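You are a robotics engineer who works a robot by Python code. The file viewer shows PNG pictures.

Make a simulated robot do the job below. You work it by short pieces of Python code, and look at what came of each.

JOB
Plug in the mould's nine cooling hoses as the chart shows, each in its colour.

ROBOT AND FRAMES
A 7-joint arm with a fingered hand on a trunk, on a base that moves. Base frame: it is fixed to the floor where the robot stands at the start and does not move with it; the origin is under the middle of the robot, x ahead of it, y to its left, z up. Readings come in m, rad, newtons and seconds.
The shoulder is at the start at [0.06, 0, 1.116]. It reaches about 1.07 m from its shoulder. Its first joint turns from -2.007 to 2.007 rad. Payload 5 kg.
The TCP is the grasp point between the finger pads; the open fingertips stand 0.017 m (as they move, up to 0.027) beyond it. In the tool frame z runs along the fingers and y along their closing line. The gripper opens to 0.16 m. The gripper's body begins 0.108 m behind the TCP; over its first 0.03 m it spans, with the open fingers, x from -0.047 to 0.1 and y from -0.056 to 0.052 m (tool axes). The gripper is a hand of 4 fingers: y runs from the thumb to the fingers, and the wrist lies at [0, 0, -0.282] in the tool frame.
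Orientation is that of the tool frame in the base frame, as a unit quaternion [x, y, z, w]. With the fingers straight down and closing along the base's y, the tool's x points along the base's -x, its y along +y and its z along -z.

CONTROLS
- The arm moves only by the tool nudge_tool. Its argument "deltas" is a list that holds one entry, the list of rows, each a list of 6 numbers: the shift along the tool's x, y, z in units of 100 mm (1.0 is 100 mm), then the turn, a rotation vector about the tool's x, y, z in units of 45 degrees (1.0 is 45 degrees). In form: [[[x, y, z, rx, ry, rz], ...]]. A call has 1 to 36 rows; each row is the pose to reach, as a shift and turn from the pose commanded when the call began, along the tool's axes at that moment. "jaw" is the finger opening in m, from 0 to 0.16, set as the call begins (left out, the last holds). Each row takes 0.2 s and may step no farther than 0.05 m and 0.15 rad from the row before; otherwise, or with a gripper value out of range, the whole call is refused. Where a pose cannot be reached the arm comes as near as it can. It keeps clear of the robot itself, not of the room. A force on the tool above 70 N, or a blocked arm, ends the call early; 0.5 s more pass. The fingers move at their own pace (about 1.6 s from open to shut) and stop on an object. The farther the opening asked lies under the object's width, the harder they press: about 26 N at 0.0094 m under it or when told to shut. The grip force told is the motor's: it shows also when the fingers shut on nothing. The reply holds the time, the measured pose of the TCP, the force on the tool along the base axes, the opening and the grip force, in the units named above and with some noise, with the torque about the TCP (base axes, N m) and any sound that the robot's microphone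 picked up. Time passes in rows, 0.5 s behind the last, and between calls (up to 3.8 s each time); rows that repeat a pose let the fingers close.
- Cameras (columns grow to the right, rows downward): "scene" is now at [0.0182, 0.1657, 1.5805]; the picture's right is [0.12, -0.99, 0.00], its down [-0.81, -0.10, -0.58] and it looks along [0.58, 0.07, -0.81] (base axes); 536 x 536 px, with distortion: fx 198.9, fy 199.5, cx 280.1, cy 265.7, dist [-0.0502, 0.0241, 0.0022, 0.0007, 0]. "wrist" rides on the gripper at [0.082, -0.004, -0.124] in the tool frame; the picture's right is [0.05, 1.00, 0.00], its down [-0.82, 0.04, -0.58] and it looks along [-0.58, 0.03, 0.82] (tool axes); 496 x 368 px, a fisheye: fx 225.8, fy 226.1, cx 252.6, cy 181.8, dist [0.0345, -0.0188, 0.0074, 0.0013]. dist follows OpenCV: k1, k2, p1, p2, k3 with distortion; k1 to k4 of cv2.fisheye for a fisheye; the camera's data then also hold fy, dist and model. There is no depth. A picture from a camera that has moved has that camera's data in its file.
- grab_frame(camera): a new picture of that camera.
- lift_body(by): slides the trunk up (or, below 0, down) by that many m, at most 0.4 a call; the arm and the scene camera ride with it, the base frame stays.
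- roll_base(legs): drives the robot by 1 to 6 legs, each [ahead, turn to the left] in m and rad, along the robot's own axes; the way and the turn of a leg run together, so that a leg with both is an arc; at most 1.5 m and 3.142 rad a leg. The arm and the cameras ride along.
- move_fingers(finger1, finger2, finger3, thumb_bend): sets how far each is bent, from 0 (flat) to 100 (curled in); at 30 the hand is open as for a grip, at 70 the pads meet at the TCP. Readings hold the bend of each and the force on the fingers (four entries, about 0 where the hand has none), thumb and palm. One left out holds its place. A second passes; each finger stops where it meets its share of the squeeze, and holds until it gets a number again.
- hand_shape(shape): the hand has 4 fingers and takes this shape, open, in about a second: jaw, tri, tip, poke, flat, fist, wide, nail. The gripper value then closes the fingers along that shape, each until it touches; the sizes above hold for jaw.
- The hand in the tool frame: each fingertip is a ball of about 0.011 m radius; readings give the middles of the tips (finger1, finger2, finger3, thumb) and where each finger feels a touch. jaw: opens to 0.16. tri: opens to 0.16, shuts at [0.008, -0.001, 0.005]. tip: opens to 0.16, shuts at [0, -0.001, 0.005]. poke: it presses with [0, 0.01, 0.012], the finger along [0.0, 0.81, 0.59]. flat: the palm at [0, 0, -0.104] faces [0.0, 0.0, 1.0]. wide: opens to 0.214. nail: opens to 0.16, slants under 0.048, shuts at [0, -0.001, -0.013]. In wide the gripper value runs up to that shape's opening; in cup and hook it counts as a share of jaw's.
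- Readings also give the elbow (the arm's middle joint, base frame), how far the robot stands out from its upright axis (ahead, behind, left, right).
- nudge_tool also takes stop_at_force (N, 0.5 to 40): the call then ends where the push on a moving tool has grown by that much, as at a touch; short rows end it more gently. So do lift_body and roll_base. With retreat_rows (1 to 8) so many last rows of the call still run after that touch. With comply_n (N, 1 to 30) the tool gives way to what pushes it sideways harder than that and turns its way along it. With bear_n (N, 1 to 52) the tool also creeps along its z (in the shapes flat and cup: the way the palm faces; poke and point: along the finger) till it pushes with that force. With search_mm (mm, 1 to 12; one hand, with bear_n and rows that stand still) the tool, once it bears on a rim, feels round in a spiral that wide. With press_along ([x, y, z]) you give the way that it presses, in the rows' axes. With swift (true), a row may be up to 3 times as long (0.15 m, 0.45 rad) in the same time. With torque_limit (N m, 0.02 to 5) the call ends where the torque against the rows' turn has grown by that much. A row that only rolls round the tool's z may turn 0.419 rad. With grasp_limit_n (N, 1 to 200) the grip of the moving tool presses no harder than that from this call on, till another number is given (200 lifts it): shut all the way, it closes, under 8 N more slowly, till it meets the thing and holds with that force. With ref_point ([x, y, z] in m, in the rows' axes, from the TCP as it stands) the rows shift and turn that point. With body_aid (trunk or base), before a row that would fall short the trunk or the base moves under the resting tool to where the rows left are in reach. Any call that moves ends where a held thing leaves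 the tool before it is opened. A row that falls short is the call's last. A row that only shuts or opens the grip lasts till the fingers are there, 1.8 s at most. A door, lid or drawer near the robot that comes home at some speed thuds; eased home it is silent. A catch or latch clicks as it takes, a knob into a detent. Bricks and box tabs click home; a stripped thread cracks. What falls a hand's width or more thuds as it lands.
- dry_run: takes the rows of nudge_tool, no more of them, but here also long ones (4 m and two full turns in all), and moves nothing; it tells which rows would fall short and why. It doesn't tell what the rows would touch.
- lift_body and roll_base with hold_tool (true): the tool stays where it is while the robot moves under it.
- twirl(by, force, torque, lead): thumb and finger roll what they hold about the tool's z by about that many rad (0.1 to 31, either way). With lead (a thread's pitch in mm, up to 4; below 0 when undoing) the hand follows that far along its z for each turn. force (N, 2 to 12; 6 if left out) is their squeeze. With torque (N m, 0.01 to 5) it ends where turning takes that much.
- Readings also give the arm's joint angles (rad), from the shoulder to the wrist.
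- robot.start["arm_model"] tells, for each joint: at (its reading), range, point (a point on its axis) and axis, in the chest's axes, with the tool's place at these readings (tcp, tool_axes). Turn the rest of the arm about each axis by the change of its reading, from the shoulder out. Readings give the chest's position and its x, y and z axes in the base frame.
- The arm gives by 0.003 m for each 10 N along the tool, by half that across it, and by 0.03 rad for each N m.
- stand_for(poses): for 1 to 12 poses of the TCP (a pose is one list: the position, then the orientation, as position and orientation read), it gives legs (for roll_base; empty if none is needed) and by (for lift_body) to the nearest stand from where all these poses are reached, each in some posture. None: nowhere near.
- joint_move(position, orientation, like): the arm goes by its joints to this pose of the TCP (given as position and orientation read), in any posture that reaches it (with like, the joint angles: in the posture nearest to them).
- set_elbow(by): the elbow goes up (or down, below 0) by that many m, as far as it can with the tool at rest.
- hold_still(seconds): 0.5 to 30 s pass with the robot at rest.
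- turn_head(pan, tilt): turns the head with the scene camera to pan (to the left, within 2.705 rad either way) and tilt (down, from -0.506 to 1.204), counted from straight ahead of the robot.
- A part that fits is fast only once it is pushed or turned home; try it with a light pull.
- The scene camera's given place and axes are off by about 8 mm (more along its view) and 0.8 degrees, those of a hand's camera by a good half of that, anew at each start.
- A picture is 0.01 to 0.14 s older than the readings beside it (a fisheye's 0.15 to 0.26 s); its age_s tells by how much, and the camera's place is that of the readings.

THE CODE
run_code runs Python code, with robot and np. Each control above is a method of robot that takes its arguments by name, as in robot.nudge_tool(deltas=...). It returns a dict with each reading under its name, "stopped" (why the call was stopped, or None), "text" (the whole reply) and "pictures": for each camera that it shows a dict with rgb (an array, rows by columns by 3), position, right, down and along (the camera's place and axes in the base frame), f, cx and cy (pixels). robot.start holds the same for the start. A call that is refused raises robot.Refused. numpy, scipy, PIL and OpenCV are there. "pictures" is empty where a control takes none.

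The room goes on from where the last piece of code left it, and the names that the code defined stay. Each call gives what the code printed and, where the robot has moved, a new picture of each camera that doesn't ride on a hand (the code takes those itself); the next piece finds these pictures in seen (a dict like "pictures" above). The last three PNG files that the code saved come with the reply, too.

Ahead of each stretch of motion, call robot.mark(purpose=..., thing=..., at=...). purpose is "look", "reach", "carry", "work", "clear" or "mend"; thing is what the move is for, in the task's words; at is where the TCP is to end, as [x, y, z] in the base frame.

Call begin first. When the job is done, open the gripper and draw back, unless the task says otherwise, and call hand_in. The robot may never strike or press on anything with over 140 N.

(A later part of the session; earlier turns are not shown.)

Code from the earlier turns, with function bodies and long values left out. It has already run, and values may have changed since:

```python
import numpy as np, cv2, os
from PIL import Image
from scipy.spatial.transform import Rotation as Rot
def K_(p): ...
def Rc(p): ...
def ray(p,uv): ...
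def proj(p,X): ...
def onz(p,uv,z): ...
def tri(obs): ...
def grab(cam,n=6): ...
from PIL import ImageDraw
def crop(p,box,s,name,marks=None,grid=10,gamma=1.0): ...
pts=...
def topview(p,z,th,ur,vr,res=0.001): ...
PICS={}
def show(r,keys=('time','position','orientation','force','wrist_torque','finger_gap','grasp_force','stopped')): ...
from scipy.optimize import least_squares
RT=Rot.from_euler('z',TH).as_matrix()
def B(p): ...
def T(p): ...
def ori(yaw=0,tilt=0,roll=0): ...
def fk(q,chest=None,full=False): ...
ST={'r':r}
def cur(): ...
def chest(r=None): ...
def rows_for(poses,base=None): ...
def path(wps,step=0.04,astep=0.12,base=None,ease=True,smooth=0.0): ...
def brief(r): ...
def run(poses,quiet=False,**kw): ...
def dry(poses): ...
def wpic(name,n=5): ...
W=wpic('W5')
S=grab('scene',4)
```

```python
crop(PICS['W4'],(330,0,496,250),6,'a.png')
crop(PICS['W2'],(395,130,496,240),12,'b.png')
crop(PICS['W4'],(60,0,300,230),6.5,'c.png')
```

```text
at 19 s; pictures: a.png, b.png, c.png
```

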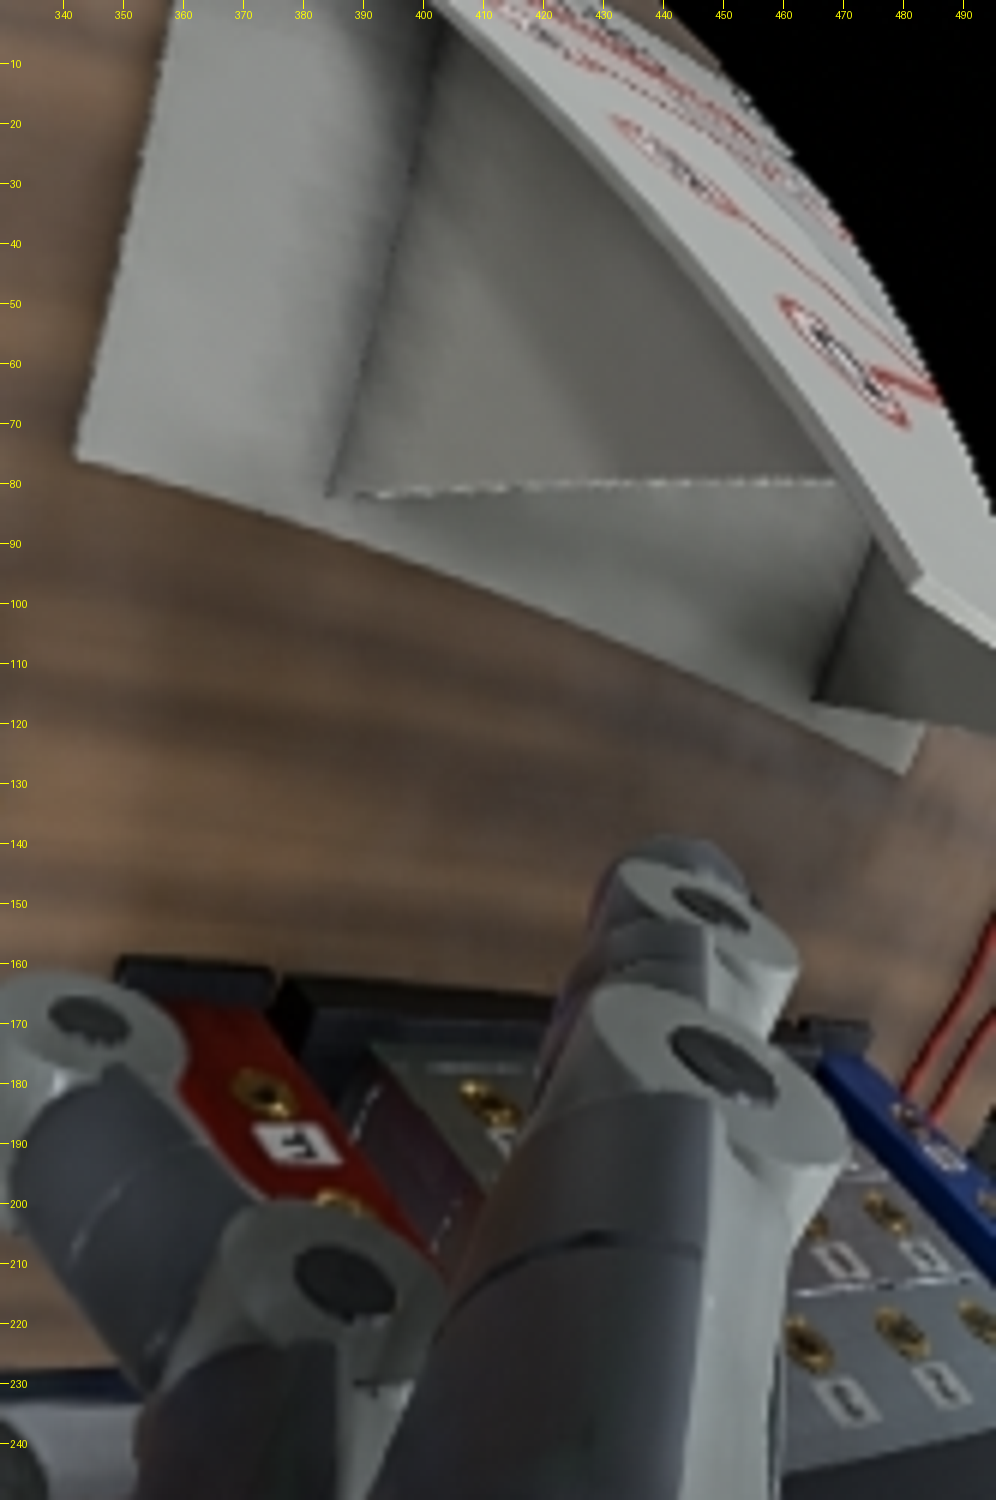

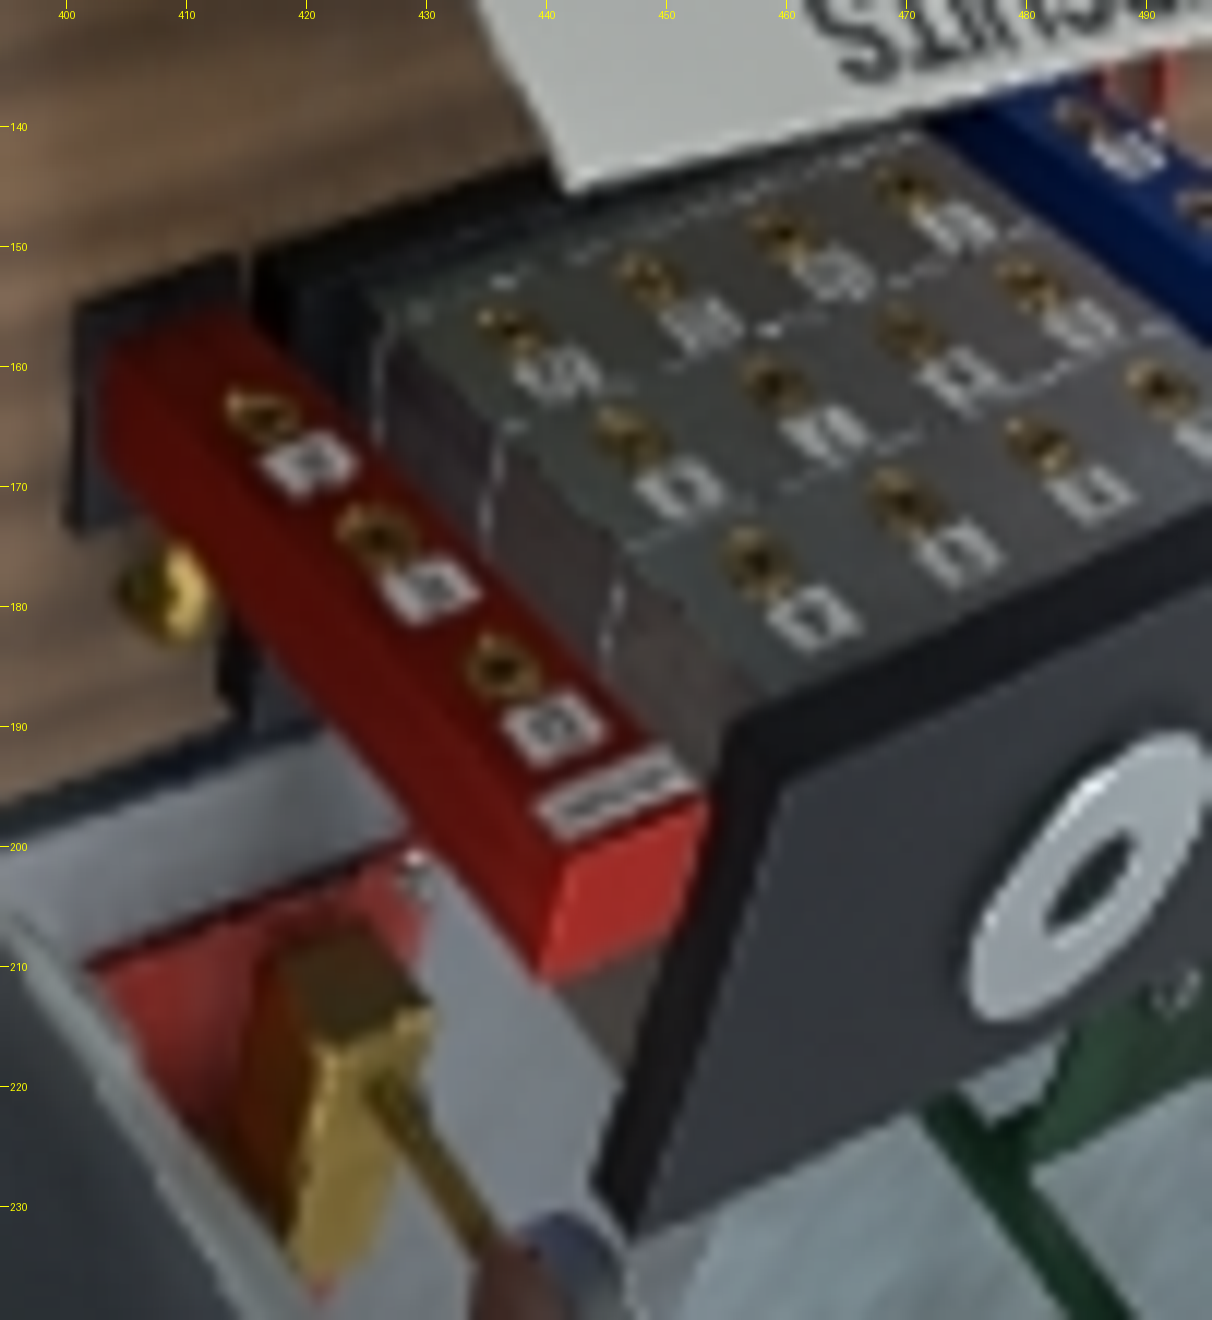

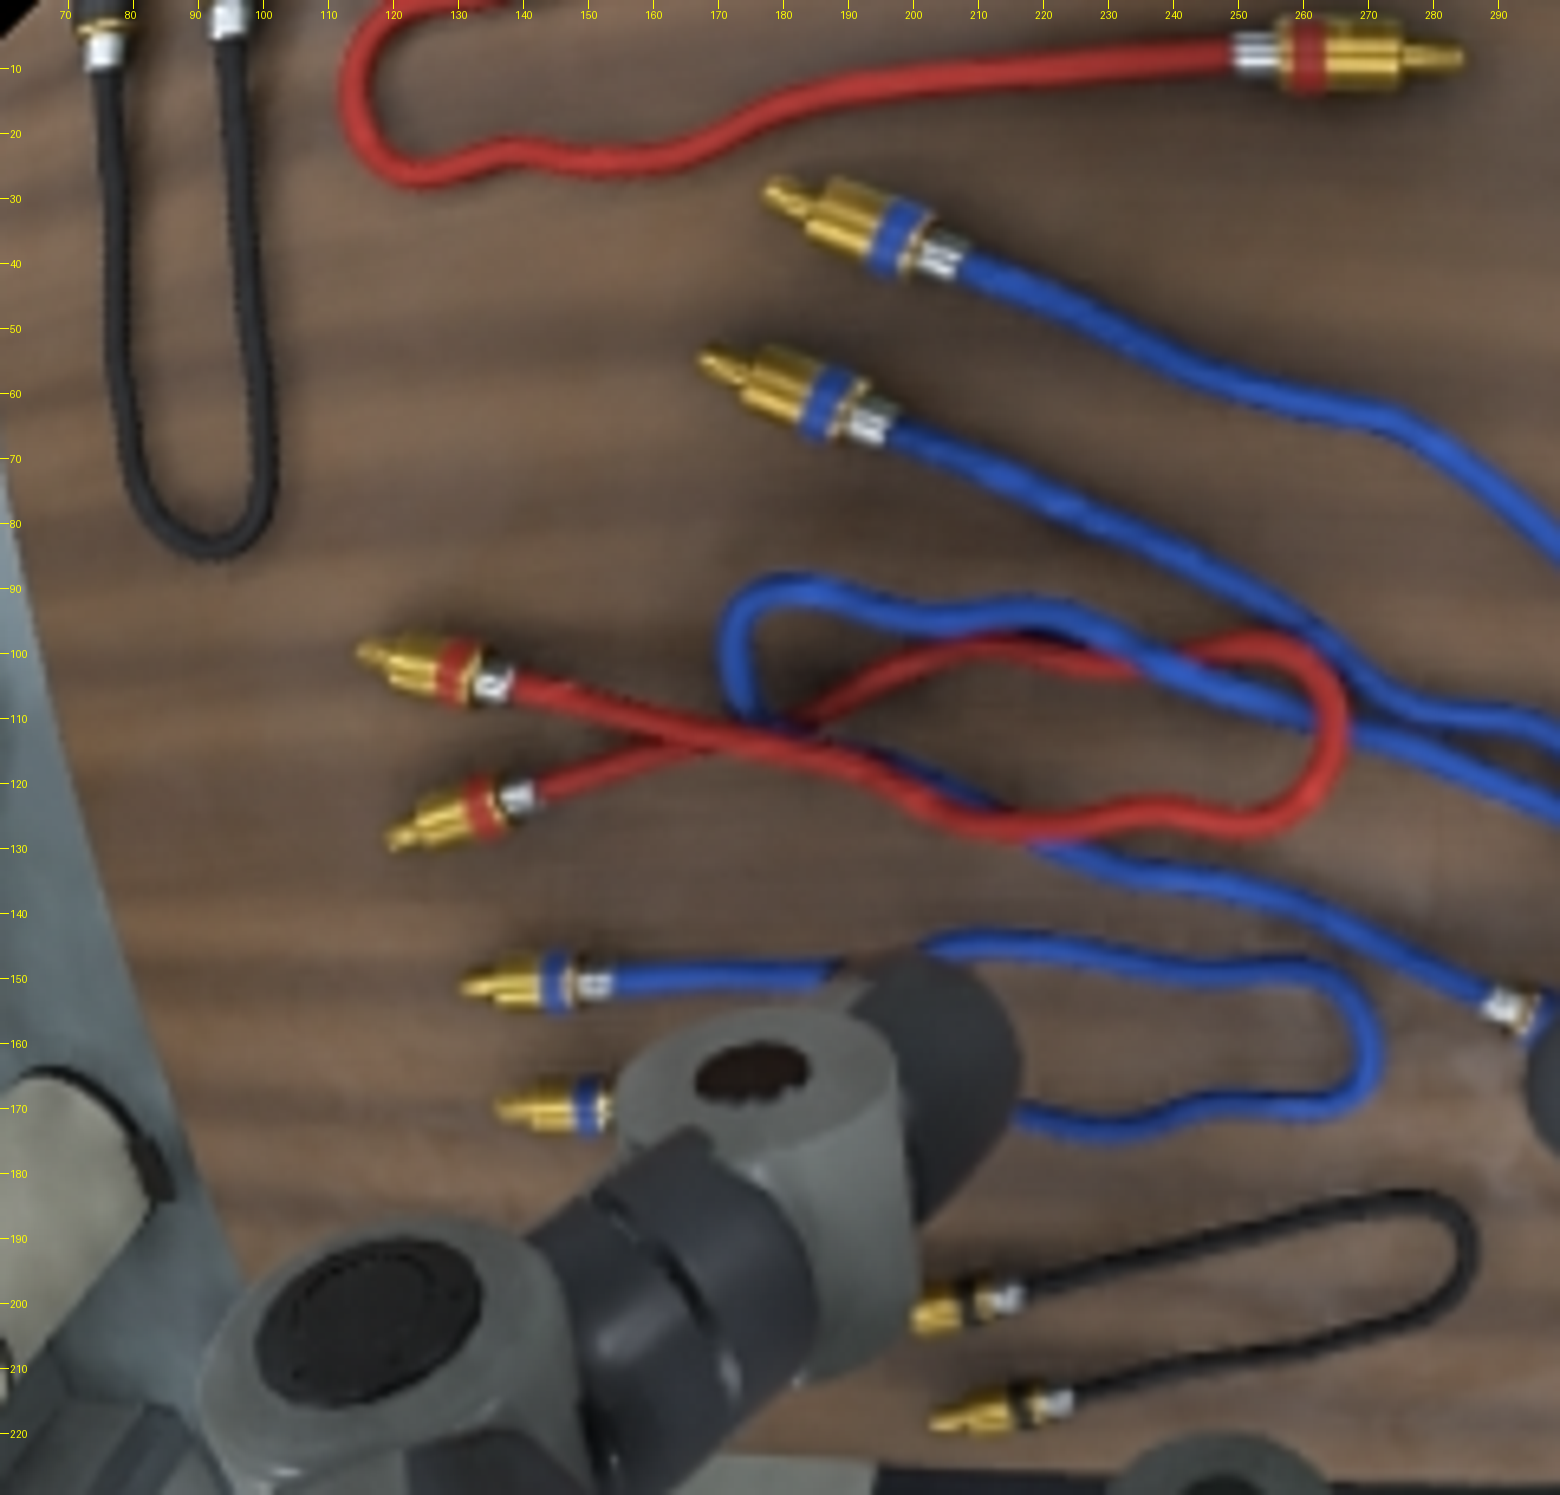

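```python
OBS={}
def ob(view,d):
    for k,v in d.items(): OBS[(view,k)]=np.array(v,float)
ob('W5',{'F':(187.6,114.3),'E':(180.1,129.6),'D':(170.6,148.7),'12':(235.3,115.1),'8':(233.6,130.3),'4':(230.8,150.4),'11':(266.6,116.2),'7':(268.2,132),'3':(270.4,152),
 '10':(296.7,118.4),'6':(302.2,134.1),'9':(325.7,120.9),'5':(333.9,136.6),'1':(344,156.6),'C':(366,126),'B':(377.8,141.6),'A':(391.2,160.7),
 'footR':(150.5,28.4),'footL':(357.3,56.2),'rfootR':(180.8,98.2),'rfootL':(207.6,96.6),'redTFR':(142.8,176.6),'bluTFL':(417.2,187),'bluTFR':(395.8,186),
 'b1a':(60.6,28.6),'b1b':(58.6,46),'r2a':(37.8,78.2),'r2b':(42.2,90),'b2a':(51.6,108.4),'k2a':(94,141.2),'k2b':(103.7,154.2),'b3a':(131.6,75.6),'b3b':(129.2,98.6),'b2b':(57.2,122.2),'tabBR':(43,163.6),'chartTL':(453,82.5),'chartTR':(52.5,26),'ring':(288,230.5),'r3a':(391,144)})
ob('W4',{'F':(373.6,181.6),'12':(411,183.4),'3':(464.3,223.4),'2':(479.8,221.6),'5':(477.6,201.4),'C':(481,185.2),'footR':(342,76),'footL':(480.2,128.8),'rfootR':(349,158.6),'rfootL':(375,160.6),
 'b1a':(204.4,38.8),'b1b':(193.6,64.4),'r2a':(135.4,104.2),'r2b':(139.2,122),'b2a':(151,151),'k2a':(214.4,199.2),'k2b':(222.4,215.2),'b3a':(305.2,126.4),'b3b':(290.6,154.2),'r1b':(252.6,7.6),'k1a':(75.6,7.4),'k1b':(95,2.4),'chartTR':(482.4,96.4)})
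ob('W2',{'F':(416.4,164.1),'E':(425.9,174.3),'D':(436.2,185.1),'12':(437.2,156.8),'8':(447.1,166.2),'4':(457.6,176.2),'11':(448.6,152.6),'7':(458.9,161.4),'3':(469.7,171.2),'10':(459.8,148.7),'6':(470,157.2),'2':(480.8,166.7),'9':(470,144.9),'5':(480.2,153),'1':(491.1,161.7),'C':(485,139.2),
 'rfootR':(400.8,154.6),'rfootL':(414.6,150.4),'redTFR':(441.4,200.4),'redTFL':(453.4,195.6),'ring':(485.2,202.6),'chartTR':(441.8,145.6),'topFR':(459.6,194.6),'topBR':(447.2,232.8),'topFRlow':(455.5,189.2),'footR':(386.6,117.4)})
ob('W0',{k:v[1] for k,v in pts.items() if k in ['tabFR','tabBR','k1a','k1b','r1a','r1b','b1a','b1b','r2a','r2b','b2a','b2b','k2a','k2b','chartBR']}); ob('W0',{'b3a':(376.6,148.6)})
ob('S0',{k:v[0] for k,v in pts.items() if k in ['tabFR','tabBR','k1a','k1b','r1a','r1b','b1a','b1b','r2a','r2b','b2a','b2b','k2a','k2b','chartBR','chartTR','ring']})
ob('S0',{'1':(204.2,223.2),'2':(219.3,220.2),'3':(234,217.6),'4':(248.5,214.7),'5':(208.4,234),'6':(222.4,231),'7':(236.5,228.3),'8':(249.8,225.6),'A':(179.4,227.4),'B':(185.4,238.4),'D':(270.8,210.4),'E':(271.3,221.4),
 'chartTL':(178.4,243.8),'chartBL':(201.8,321),'topFR':(261,197.5),'topFL':(182,212.4),'topBR':(252.4,173.8),'redTFR':(276.4,196.6),'redTFL':(264.4,198.8),'bluTFL':(165.8,215.4),'bluTFR':(179.6,213),'r3a':(165.6,250),'r3b':(175.3,248.8),'k3a':(171.3,311.2),'k3b':(183,310),'tabFL':(135.6,363),'tabBL':(150.6,237.6)})
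ob('S1',{'tabFR':(402.2,303.4),'tabBR':(350.4,227.8),'tabFL':(167.6,373),'tabBL':(171,265),'chartTL':(201.4,283),'chartTR':(302.4,267.6),'chartBR':(304.4,322.6),'chartBL':(217.6,339),'ring':(230.8,231.8),
 'r3a':(184.4,277.2),'r3b':(192.6,276),'k3a':(192.8,331),'k3b':(202,329.8),'r1a':(331.8,303.6),'r1b':(327.8,296.4),'k1a':(382,289.6),'k1b':(374.8,291.2),'b1a':(336.4,285.8),'b1b':(336.4,279),'r2a':(348.4,265.8),'b2a':(339,254.2),'b2b':(335.8,249),'k2a':(314.4,245),'k2b':(309.6,240.2),'b3b':(297.4,263.8),'topFL':(202.2,253.6),'topFR':(264.4,241.2),'bluTFL':(188.8,256)})
PORTS=['1','2','3','4','5','6','7','8','9','10','11','12','A','B','C','D','E','F']
def port_xyz(g,k):
    u0,v0,z0,yaw,dv,dz,uL,vL,uR,vR=g
    if k.isdigit(): i=int(k)-1; du=0; v=(1.5-i%4)*dv; row=i//4
    elif k in 'ABC': du=uL; v=vL; row='ABC'.index(k)
    else: du=uR; v=vR; row='DEF'.index(k)
    c,s=np.cos(yaw),np.sin(yaw)
    return B([u0+c*du-s*v,v0+s*du+c*v,z0+(1-row)*dz])
def corr(p,c):
    R=Rc(p); q=dict(p); q['position']=p['position']+R@c[:3]; R2=R@Rot.from_rotvec(c[3:]).as_matrix()
    q['right'],q['down'],q['along']=R2[:,0],R2[:,1],R2[:,2]; return q
CAL={'W':np.zeros(6),'S':np.zeros(6),'g':np.array([0.728,0.18,0.975,0,0.06,0.06,0,0.18,0,-0.18])}
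def bundle(verbose=True):
    names=sorted({k for v,k in OBS if k not in PORTS and sum(1 for vv,kk in OBS if kk==k)>1})
    views=sorted({v for v,k in OBS})
    X0=[tri([(PICS[v],OBS[(v,kk)]) for v,kk in OBS if kk==k])[0] for k in names]
    x0=np.r_[CAL['W'],CAL['S'],CAL['g'],np.zeros(6*len(views)),np.ravel(X0)]
    nv=len(views)
    byv={v:[k for vv,k in OBS if vv==v and (k in PORTS or k in names)] for v in views}
    def res(x,det=False):
        cw,cs,g=x[:6],x[6:12],x[12:22]; dv=x[22:22+6*nv].reshape(-1,6); X=dict(zip(names,x[22+6*nv:].reshape(-1,3)))
        out=[];D={}
        for i,v in enumerate(views):
            p=corr(PICS[v],(cw if v[0]=='W' else cs)+dv[i])
            ks=byv[v]
            e=proj(p,np.array([port_xyz(g,k) if k in PORTS else X[k] for k in ks]))-np.array([OBS[(v,k)] for k in ks])
            out.append(e.ravel()/0.4); D[v]=dict(zip(ks,e))
        out+= [cw[:3]/0.003,cw[3:]/0.006,cs[:3]/0.006,cs[3:]/0.01,dv[:,:3].ravel()/0.0006,dv[:,3:].ravel()/0.0015]
        return (D,X,dv) if det else np.concatenate(out)
    s=least_squares(res,x0,loss='soft_l1',f_scale=2,x_scale=0.01)
    CAL['W'],CAL['S'],CAL['g']=s.x[:6],s.x[6:12],s.x[12:22]
    D,X,dv=res(s.x,True); CAL['X']=X
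    C=np.linalg.inv(s.jac.T@s.jac); sd=np.sqrt(np.diag(C))
    print('W',CAL['W'],'sd',sd[:6]); print('S',CAL['S']); print('g',CAL['g'],'sd',sd[12:22])
    for i,v in enumerate(views):
        e=np.array(list(D[v].values())); print(v,'rms %.2f'%np.sqrt((e**2).mean()),dv[i],{k:x.round(1) for k,x in D[v].items() if abs(x).max()>1.0})
    if verbose:
        for k in names: print(k,T(X[k]))
bundle()
```

```text
W [-0.0023  0.0024  0.0011 -0.0038  0.0022  0.0102] sd [0.0027 0.0028 0.0026 0.0025 0.0019 0.0022]
S [-0.0082  0.0047 -0.0028  0.0011  0.0127 -0.006 ]
g [ 0.7359  0.1809  0.9718 -0.0018  0.0607  0.0609  0.0001  0.1866 -0.0001 -0.1874] sd [0.003  0.0029 0.0032 0.0039 0.0003 0.0003 0.0008 0.0009 0.0007 0.0007]
S0 rms 0.18 [-0.      0.      0.0002 -0.0003 -0.0002  0.0005] {}
S1 rms 0.25 [-0.     -0.     -0.0002  0.0003  0.0004 -0.0006] {'b3b': array([1.2, 0. ])}
W0 rms 0.20 [-0.0002  0.0001  0.0001 -0.0013 -0.001   0.    ] {}
W2 rms 0.26 [ 0.0001 -0.     -0.0002 -0.0015 -0.     -0.0002] {'chartTR': array([ 0.3, -1.1])}
W4 rms 0.28 [ 0.0006 -0.0001  0.0005  0.0009 -0.0004  0.0011] {'C': array([-0.1,  1. ])}
W5 rms 0.19 [-0.0005  0.     -0.0003  0.0016  0.0017 -0.0004] {}
b1a [ 0.5173 -0.3163  0.8574]
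b1b [ 0.5575 -0.3347  0.8573]
b2a [ 0.7159 -0.4328  0.8568]
b2b [ 0.7606 -0.4321  0.8564]
b3a [ 0.6604 -0.1442  0.8564]
b3b [ 0.7175 -0.1636  0.855 ]
bluTFL [0.7378 0.3907 1.0972]
bluTFR [0.7348 0.3408 1.0997]
chartBL [0.4041 0.3502 0.8659]
chartBR [ 0.3706 -0.0715  0.8507]
chartTL [0.5619 0.3373 1.115 ]
chartTR [ 0.5217 -0.0856  1.1139]
footL [0.6038 0.3349 0.8481]
footR [ 0.5646 -0.0894  0.846 ]
k1a [ 0.4231 -0.5548  0.8553]
k1b [ 0.4258 -0.5104  0.8548]
k2a [ 0.8293 -0.3119  0.8589]
k2b [ 0.8775 -0.2977  0.8568]
k3a [0.473  0.4594 0.8691]
k3b [0.4695 0.4184 0.8624]
r1a [ 0.4239 -0.2467  0.8552]
r1b [ 0.4684 -0.2446  0.8565]
r2a [ 0.6205 -0.446   0.858 ]
r2b [ 0.6562 -0.4461  0.8556]
r3a [0.8067 0.4976 0.8573]
r3b [0.7946 0.4495 0.8655]
redTFL [0.7375 0.0186 1.0948]
redTFR [ 0.7381 -0.0306  1.0952]
rfootL [0.7233 0.0237 0.849 ]
rfootR [ 0.7253 -0.0381  0.8465]
ring [0.8172 0.1812 1.1193]
tabBL [0.92   0.5773 0.8529]
tabBR [ 0.9252 -0.6308  0.8415]
tabFL [0.3215 0.5768 0.8578]
tabFR [ 0.3218 -0.6254  0.842 ]
topBR [0.9053 0.0312 1.1101]
topFL [0.7247 0.3283 1.1087]
topFR [0.7285 0.0328 1.1074]
at 19 s; pictures: none, as the robot has not moved
```

```python
robot.mark(purpose='reach',thing='chart',at=list(B([0.552,0.13,1.105])))
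r=run(path([(B([0.59,0.13,1.105]),ori(-18,0))]))
W=wpic('W6'); crop(W,(0,0,496,368),3,'a.png',grid=20)
r=run(path([(B([0.552,0.13,1.105]),ori(-18,0))],step=0.005,ease=False),stop_at_force=6)
print(r['text'])
W=wpic('W7'); crop(W,(0,0,496,368),3,'b.png',grid=20)
```

```text
t 19.9 uvz [0.5908 0.1294 1.1057] F(uvz) [-0.6 -0.4  0.2] Tq [-0.01  0.01  0.02] gap 0.1542 grip 0.0 stop None
   q [-0.311, 0.677, 0.483, 1.766, -0.663, 0.929, -0.906] elbow [ 0.323 -0.03   1.636] chest z 1.3561
   >> joints allow a turn about the tool's z of: [5.76, -2.269]
t 22.0 uvz [0.5532 0.1292 1.106 ] F(uvz) [ 0.1 -0.2 -0.6] Tq [-0.02  0.02  0.03] gap 0.1539 grip 0.1 stop None
   q [-0.3, 0.609, 0.496, 1.894, -0.641, 0.857, -0.853] elbow [ 0.307 -0.029  1.652] chest z 1.3561
   >> touch: [-, -, -, [0.0117, -0.0458, -0.0083]]
   >> joints allow a turn about the tool's z of: [5.76, -2.443]
time: 22.0
position: [0.4587, 0.3351, 1.106]
orientation: [-0.045, 0.999, 0.001, 0.002]
force: [0.2, -0.1, -0.6]
wrist_torque: [-0.03, 0.01, 0.03]
finger_gap: 0.1539
grasp_force: 0.1
shape: fingers
bend: [0.0, 57.0, 100.0, 57.0]
finger forces: [0.0, 0.0, 0.0, 0.1, 0.3, 0.1]
fingertips: [[0.0303, 0.127, -0.0165], [0.0004, 0.0371, 0.0065], [-0.0295, -0.025, -0.0519], [0.0, -0.0388, 0.0039]]
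touch: [-, -, -, [0.0117, -0.0458, -0.0083]]
joint angles: [-0.3, 0.609, 0.496, 1.894, -0.641, 0.857, -0.853]
elbow: [0.294, 0.0935, 1.6524]
joints allow a turn about the tool's z of: [5.76, -2.443]
trunk travel left (down, up): [-0.965, 0.025]
robot x, y, heading: [0.0014, 0.0005, -0.001]
stands out: [0.524, 0.302, 0.475, 0.345]
chest position: [-0.0005, -0.0003, 1.3561]
chest axes: [[1.0, 0.0, -0.0001], [0.0, 1.0, -0.0002], [0.0001, 0.0002, 1.0]]
head pan, tilt: [0.117, 0.953]
at 22 s; pictures: scene, a.png, b.png
```

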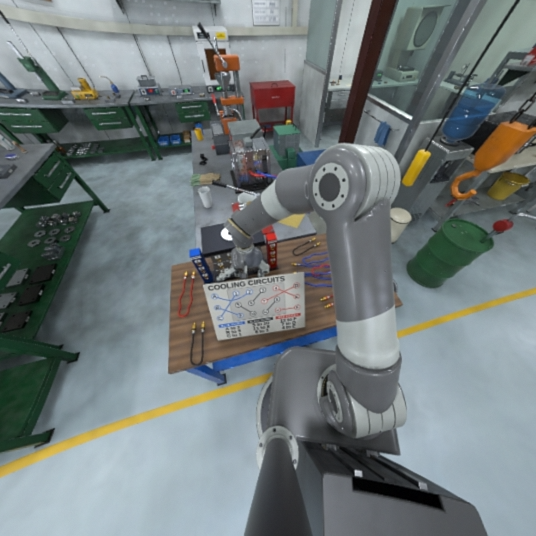

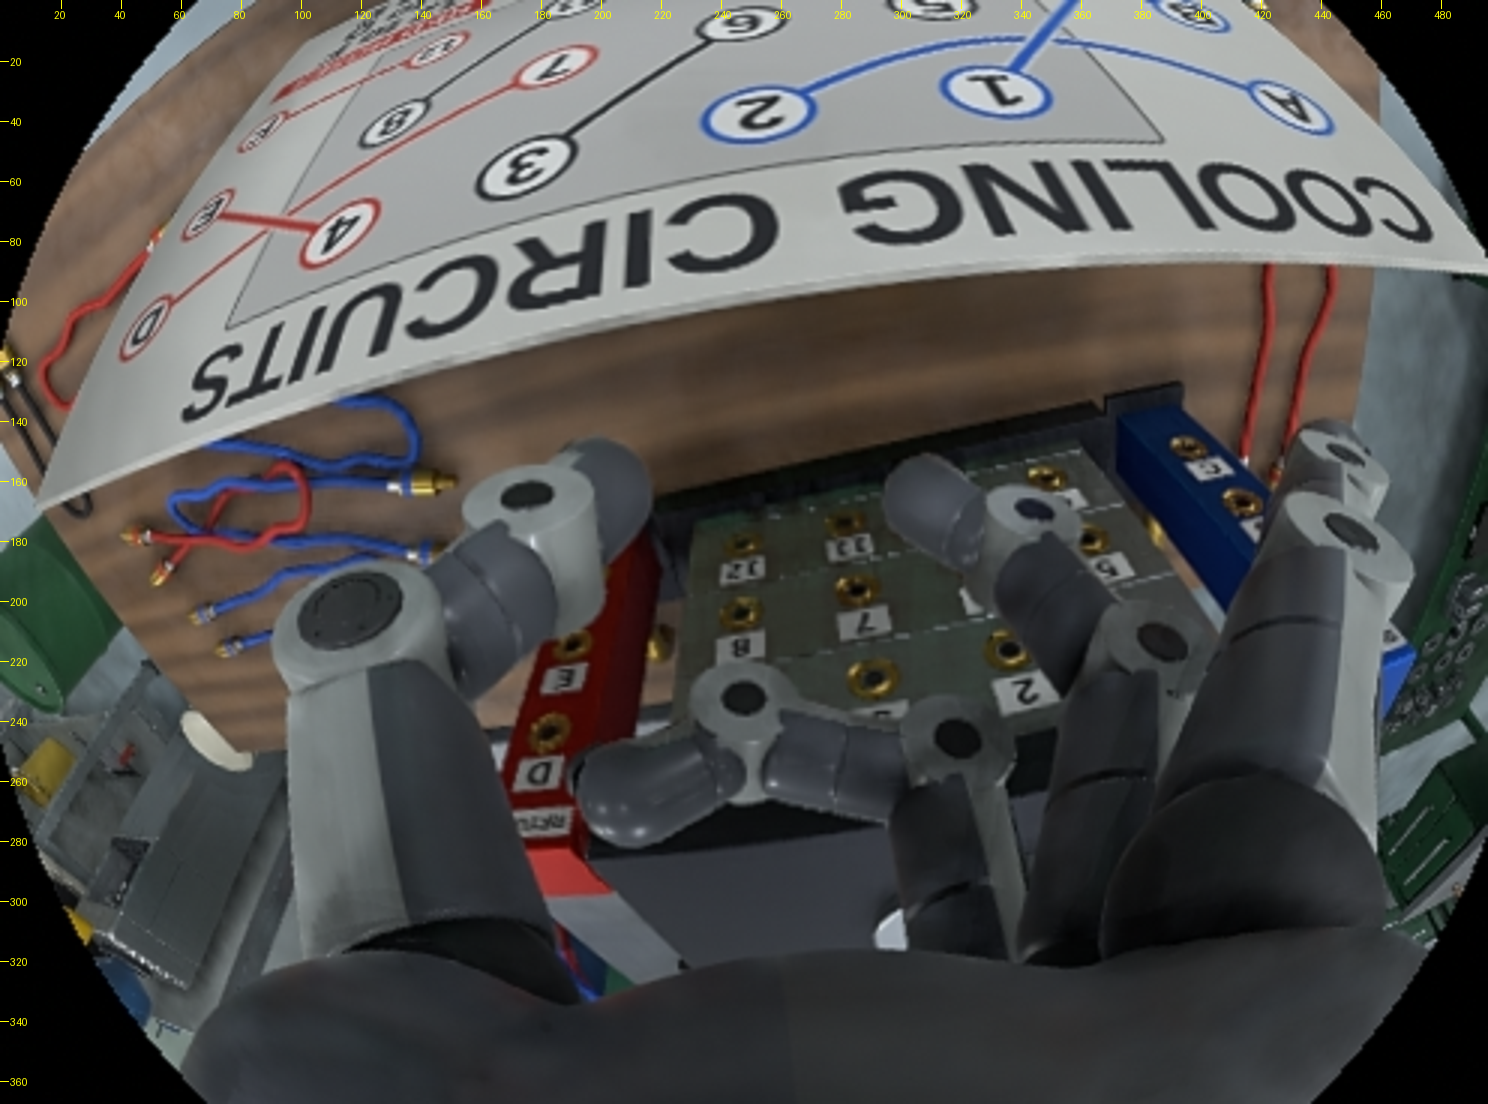

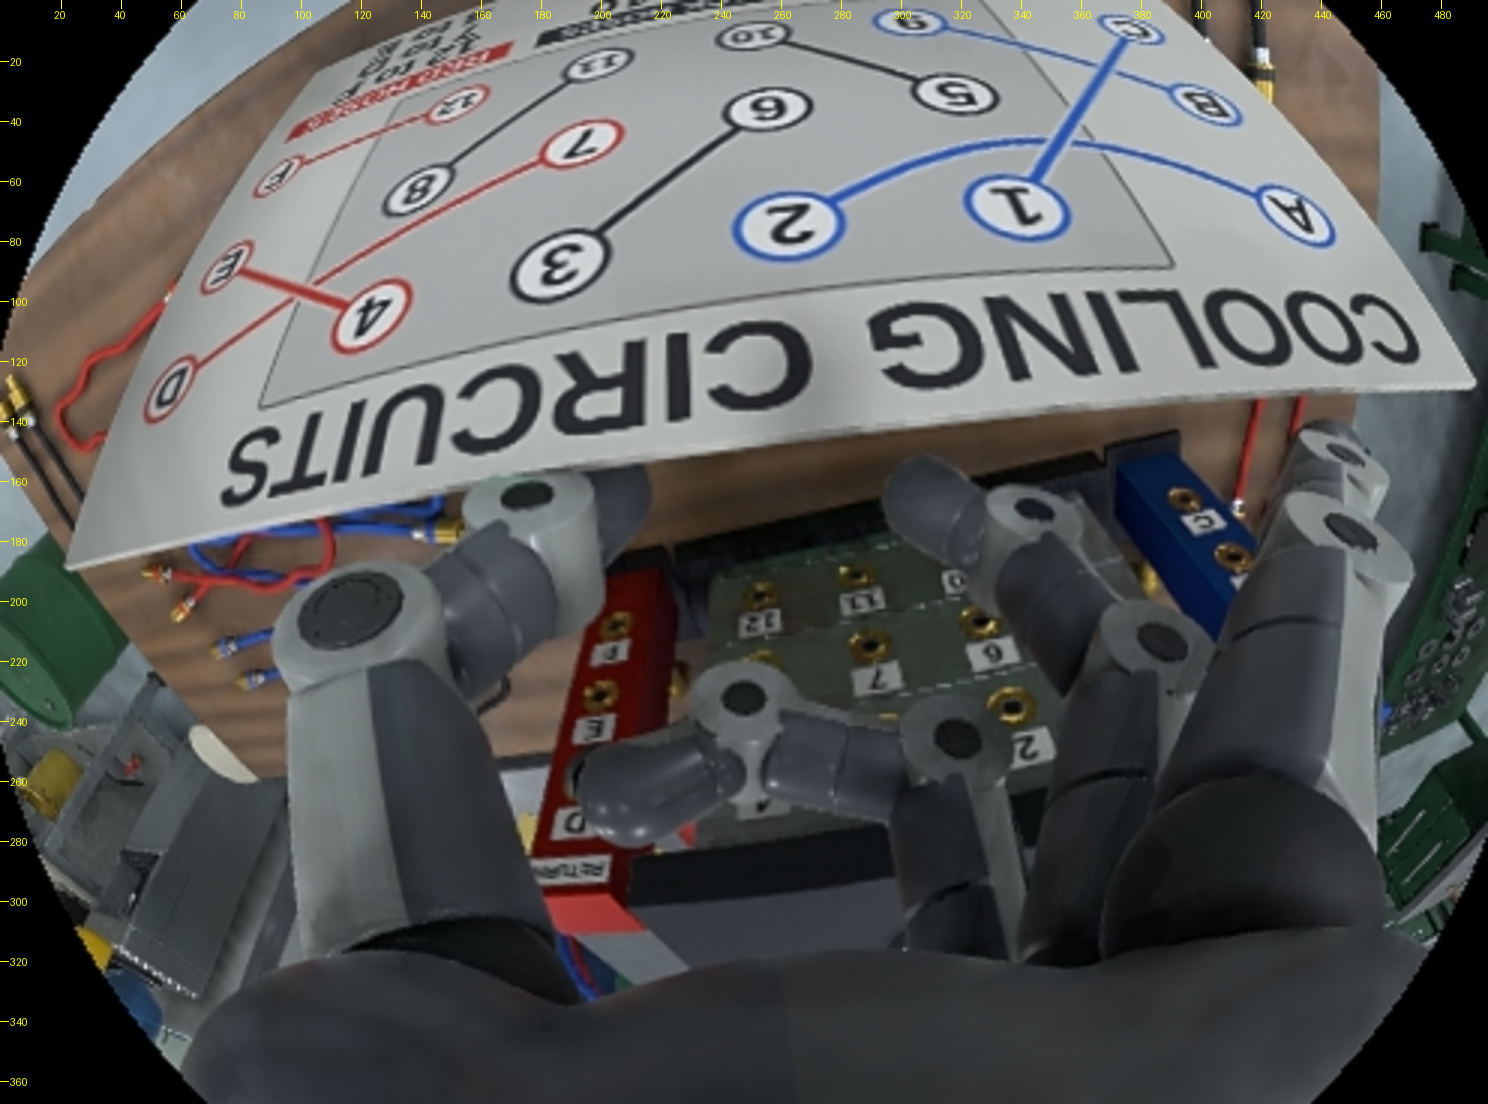

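```python
S=grab('scene',8); PICS['S3']=S
a=crop(PICS['S2'],(190,250,320,350),7,None); b=crop(S,(190,250,320,350),7,None)
im=Image.new('RGB',(a.width*2,a.height)); im.paste(a,(0,0)); im.paste(b,(a.width,0)); im.save('a.png')
def cam(p): return corr(p,CAL['W'] if p['model']=='fisheye' else CAL['S'])
W=cam(PICS['W7'])
X=CAL['X']
crop(W,(0,0,496,368),3,'b.png',grid=20,marks=proj(W,np.array([X[k] for k in ['chartTL','chartTR','chartBR','chartBL']]+[port_xyz(CAL['g'],k) for k in PORTS])))
```

```text
at 22 s; pictures: a.png, b.png
```

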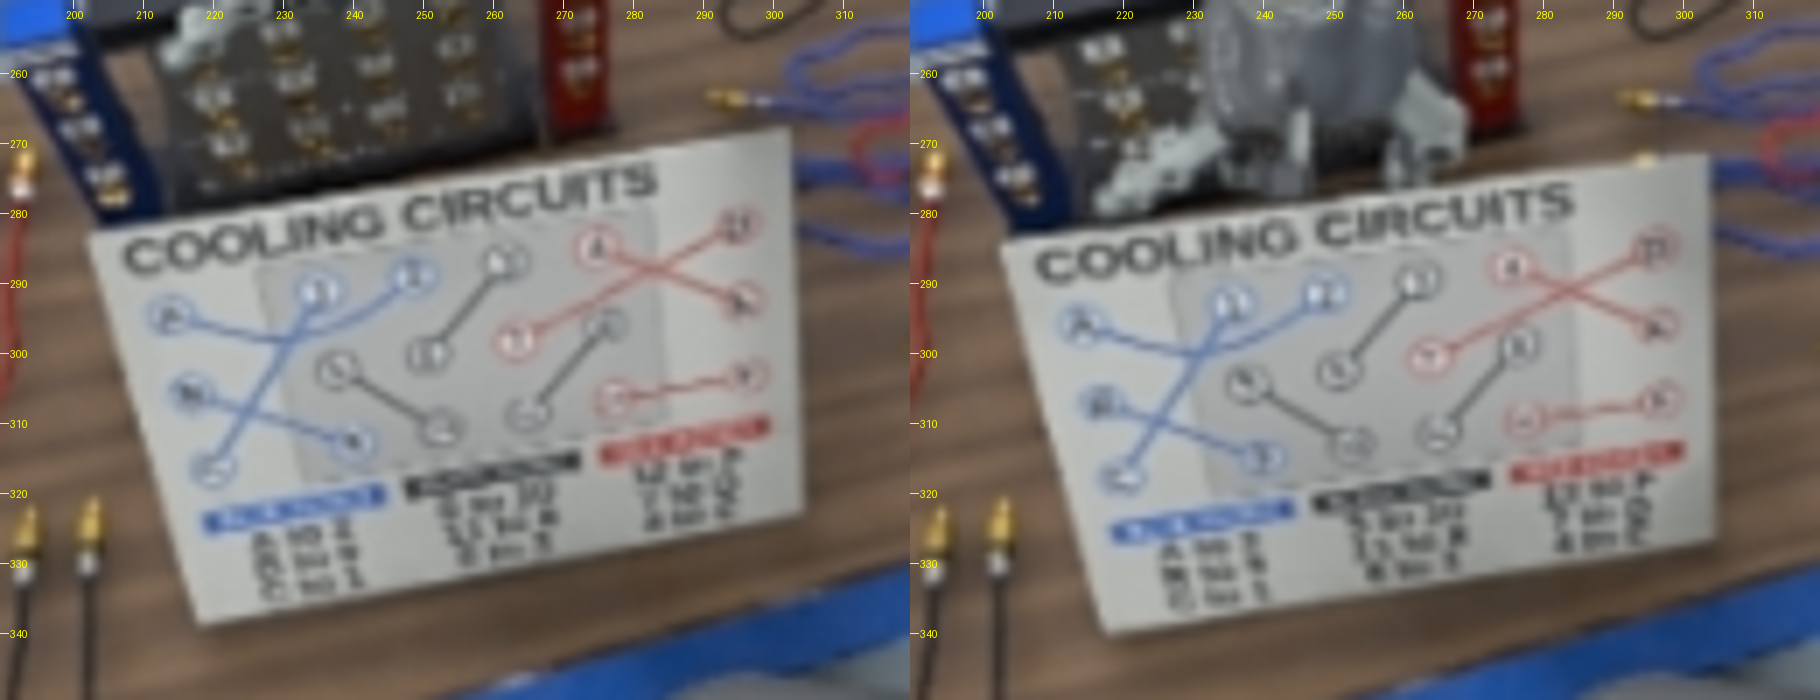

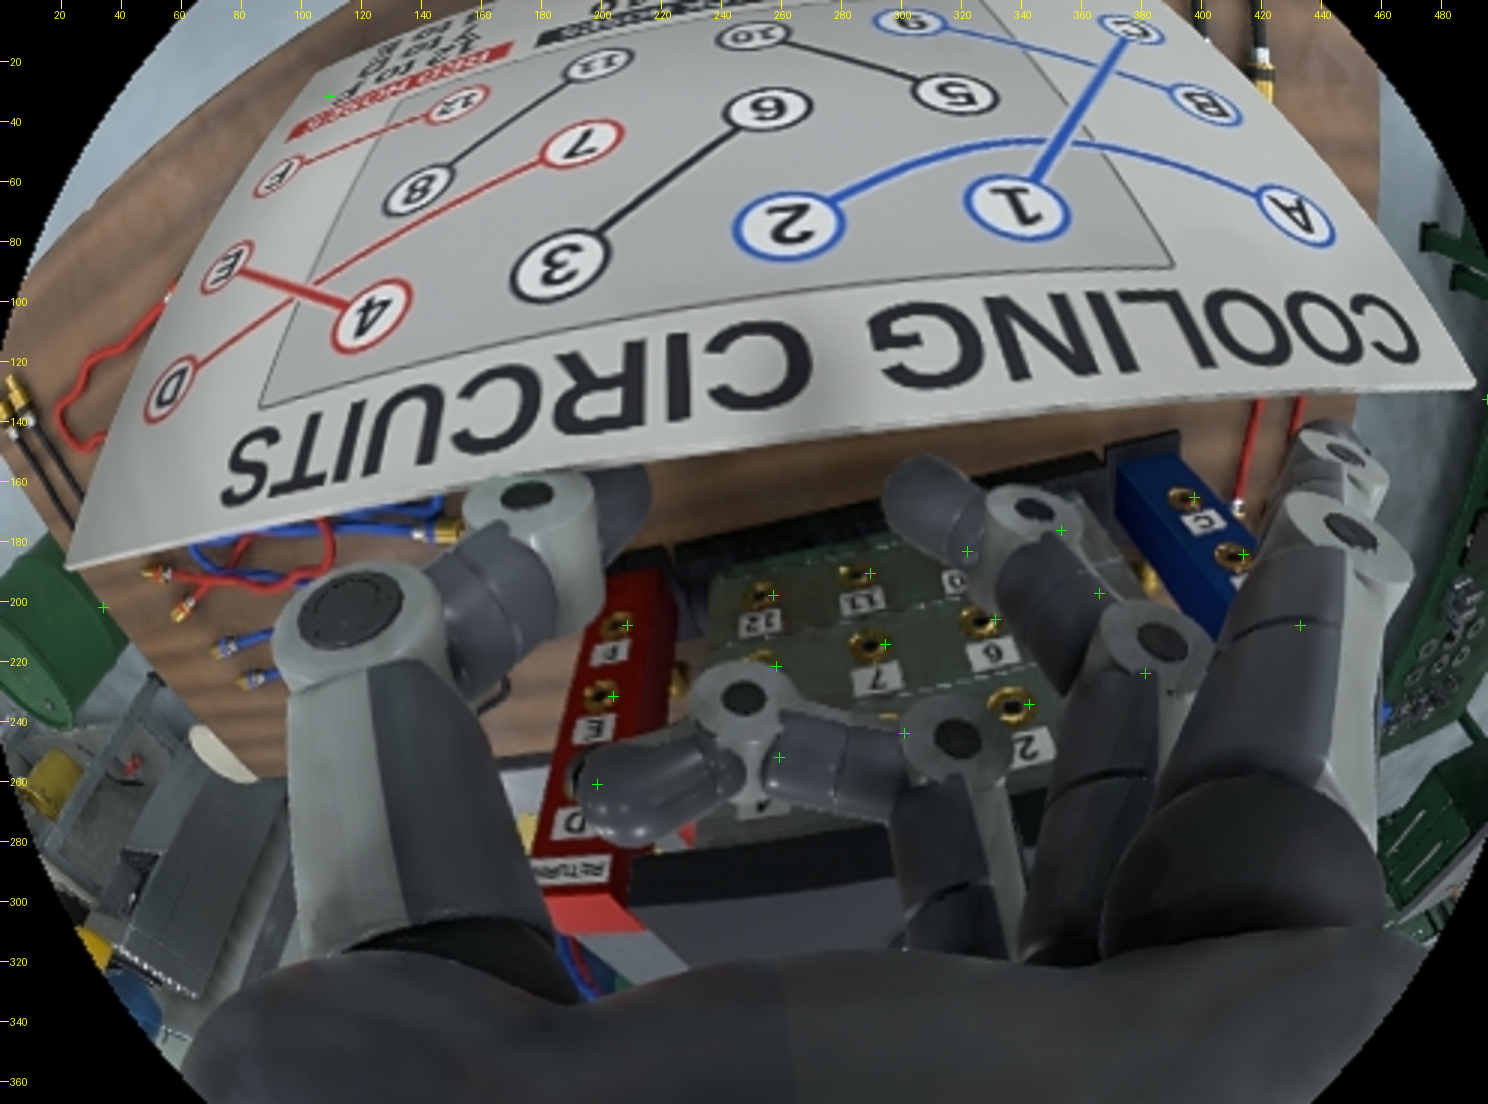

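```python
from scipy.signal import fftconvolve
def face_patch(p,c,half=0.024,res=0.0004):
    n=int(half/res); a=np.arange(-n,n+1)*res
    G=c+(-a[None,:,None])*RT[:,1]+(-a[:,None,None])*np.array([0,0,1.])
    uv=proj(p,G.reshape(-1,3)).reshape(len(a),len(a),2).astype(np.float32)
    return cv2.remap(p['rgb'],uv[...,0],uv[...,1],cv2.INTER_CUBIC),G,uv
def find_port(p,k,rng=0.011):
    res=0.0004
    im,G,uv=face_patch(p,port_xyz(CAL['g'],k),half=0.014+rng,res=res)
    f=im.astype(float)
    if k in 'DEF': y=np.sqrt(f[...,1]+1)
    elif k in 'ABC': y=np.sqrt(f[...,0]+1)
    else: y=(f[...,0]-f[...,2])/(f.sum(2)+40)
    y=np.clip(y,None,np.percentile(y,90))
    n=int(0.0135/res); a=np.arange(-n,n+1)*res; rr=np.hypot(a[:,None],a[None,:])
    t=cv2.GaussianBlur(((rr>0.004)&(rr<0.0105)).astype(np.float32),(0,0),2)
    m=cv2.matchTemplate(y.astype(np.float32),t,cv2.TM_CCOEFF_NORMED)
    i,j=np.unravel_index(m.argmax(),m.shape)
    return uv[i+n,j+n],m.max(),im,(j+n,i+n)
def ports_in(view,ks=PORTS,name='a.png',rng=0.011):
    p=cam(PICS[view]); out={}; tiles=[]
    for k in ks:
        uv,sc,im,(x,y)=find_port(p,k,rng); out[k]=(uv,sc)
        t=Image.fromarray((255*(im/255.)**0.7).astype(np.uint8)).resize((250,250)); s=250/im.shape[0]; d=ImageDraw.Draw(t)
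        d.ellipse([(x+.5)*s-3,(y+.5)*s-3,(x+.5)*s+3,(y+.5)*s+3],outline=(0,255,0)); d.text((3,3),'%s %.2f'%(k,sc),fill=(255,255,0)); tiles.append(t)
    im=Image.new('RGB',(1500,250*((len(tiles)+5)//6)))
    for i,t in enumerate(tiles): im.paste(t,(250*(i%6),250*(i//6)))
    if name: im.save(name)
    return out
D5=ports_in('W5',name='a.png'); D6=ports_in('W6',name='b.png'); D7=ports_in('W7',name='c.png')
print({k:(v[0]-OBS[('W5',k)]).round(1) for k,v in D5.items() if ('W5',k) in OBS})
```

```text
{'1': array([0.3, 0.5]), '3': array([-0.1,  0. ]), '4': array([-0.2,  0. ]), '5': array([0.3, 0.6]), '6': array([0.1, 0.3]), '7': array([0.5, 0.4]), '8': array([-0.1,  0.1]), '9': array([-0.2,  0.4]), '10': array([0.2, 0.2]), '11': array([0. , 0.5]), '12': array([0.2, 0.1]), 'A': array([-0.1, -0.4]), 'B': array([ 0.1, -0.4]), 'C': array([ 0.1, -0.5]), 'D': array([ 0.1, -0.1]), 'E': array([-0.1, -0.2]), 'F': array([-0.1, -0.2])}
at 22 s; pictures: a.png, b.png, c.png
```

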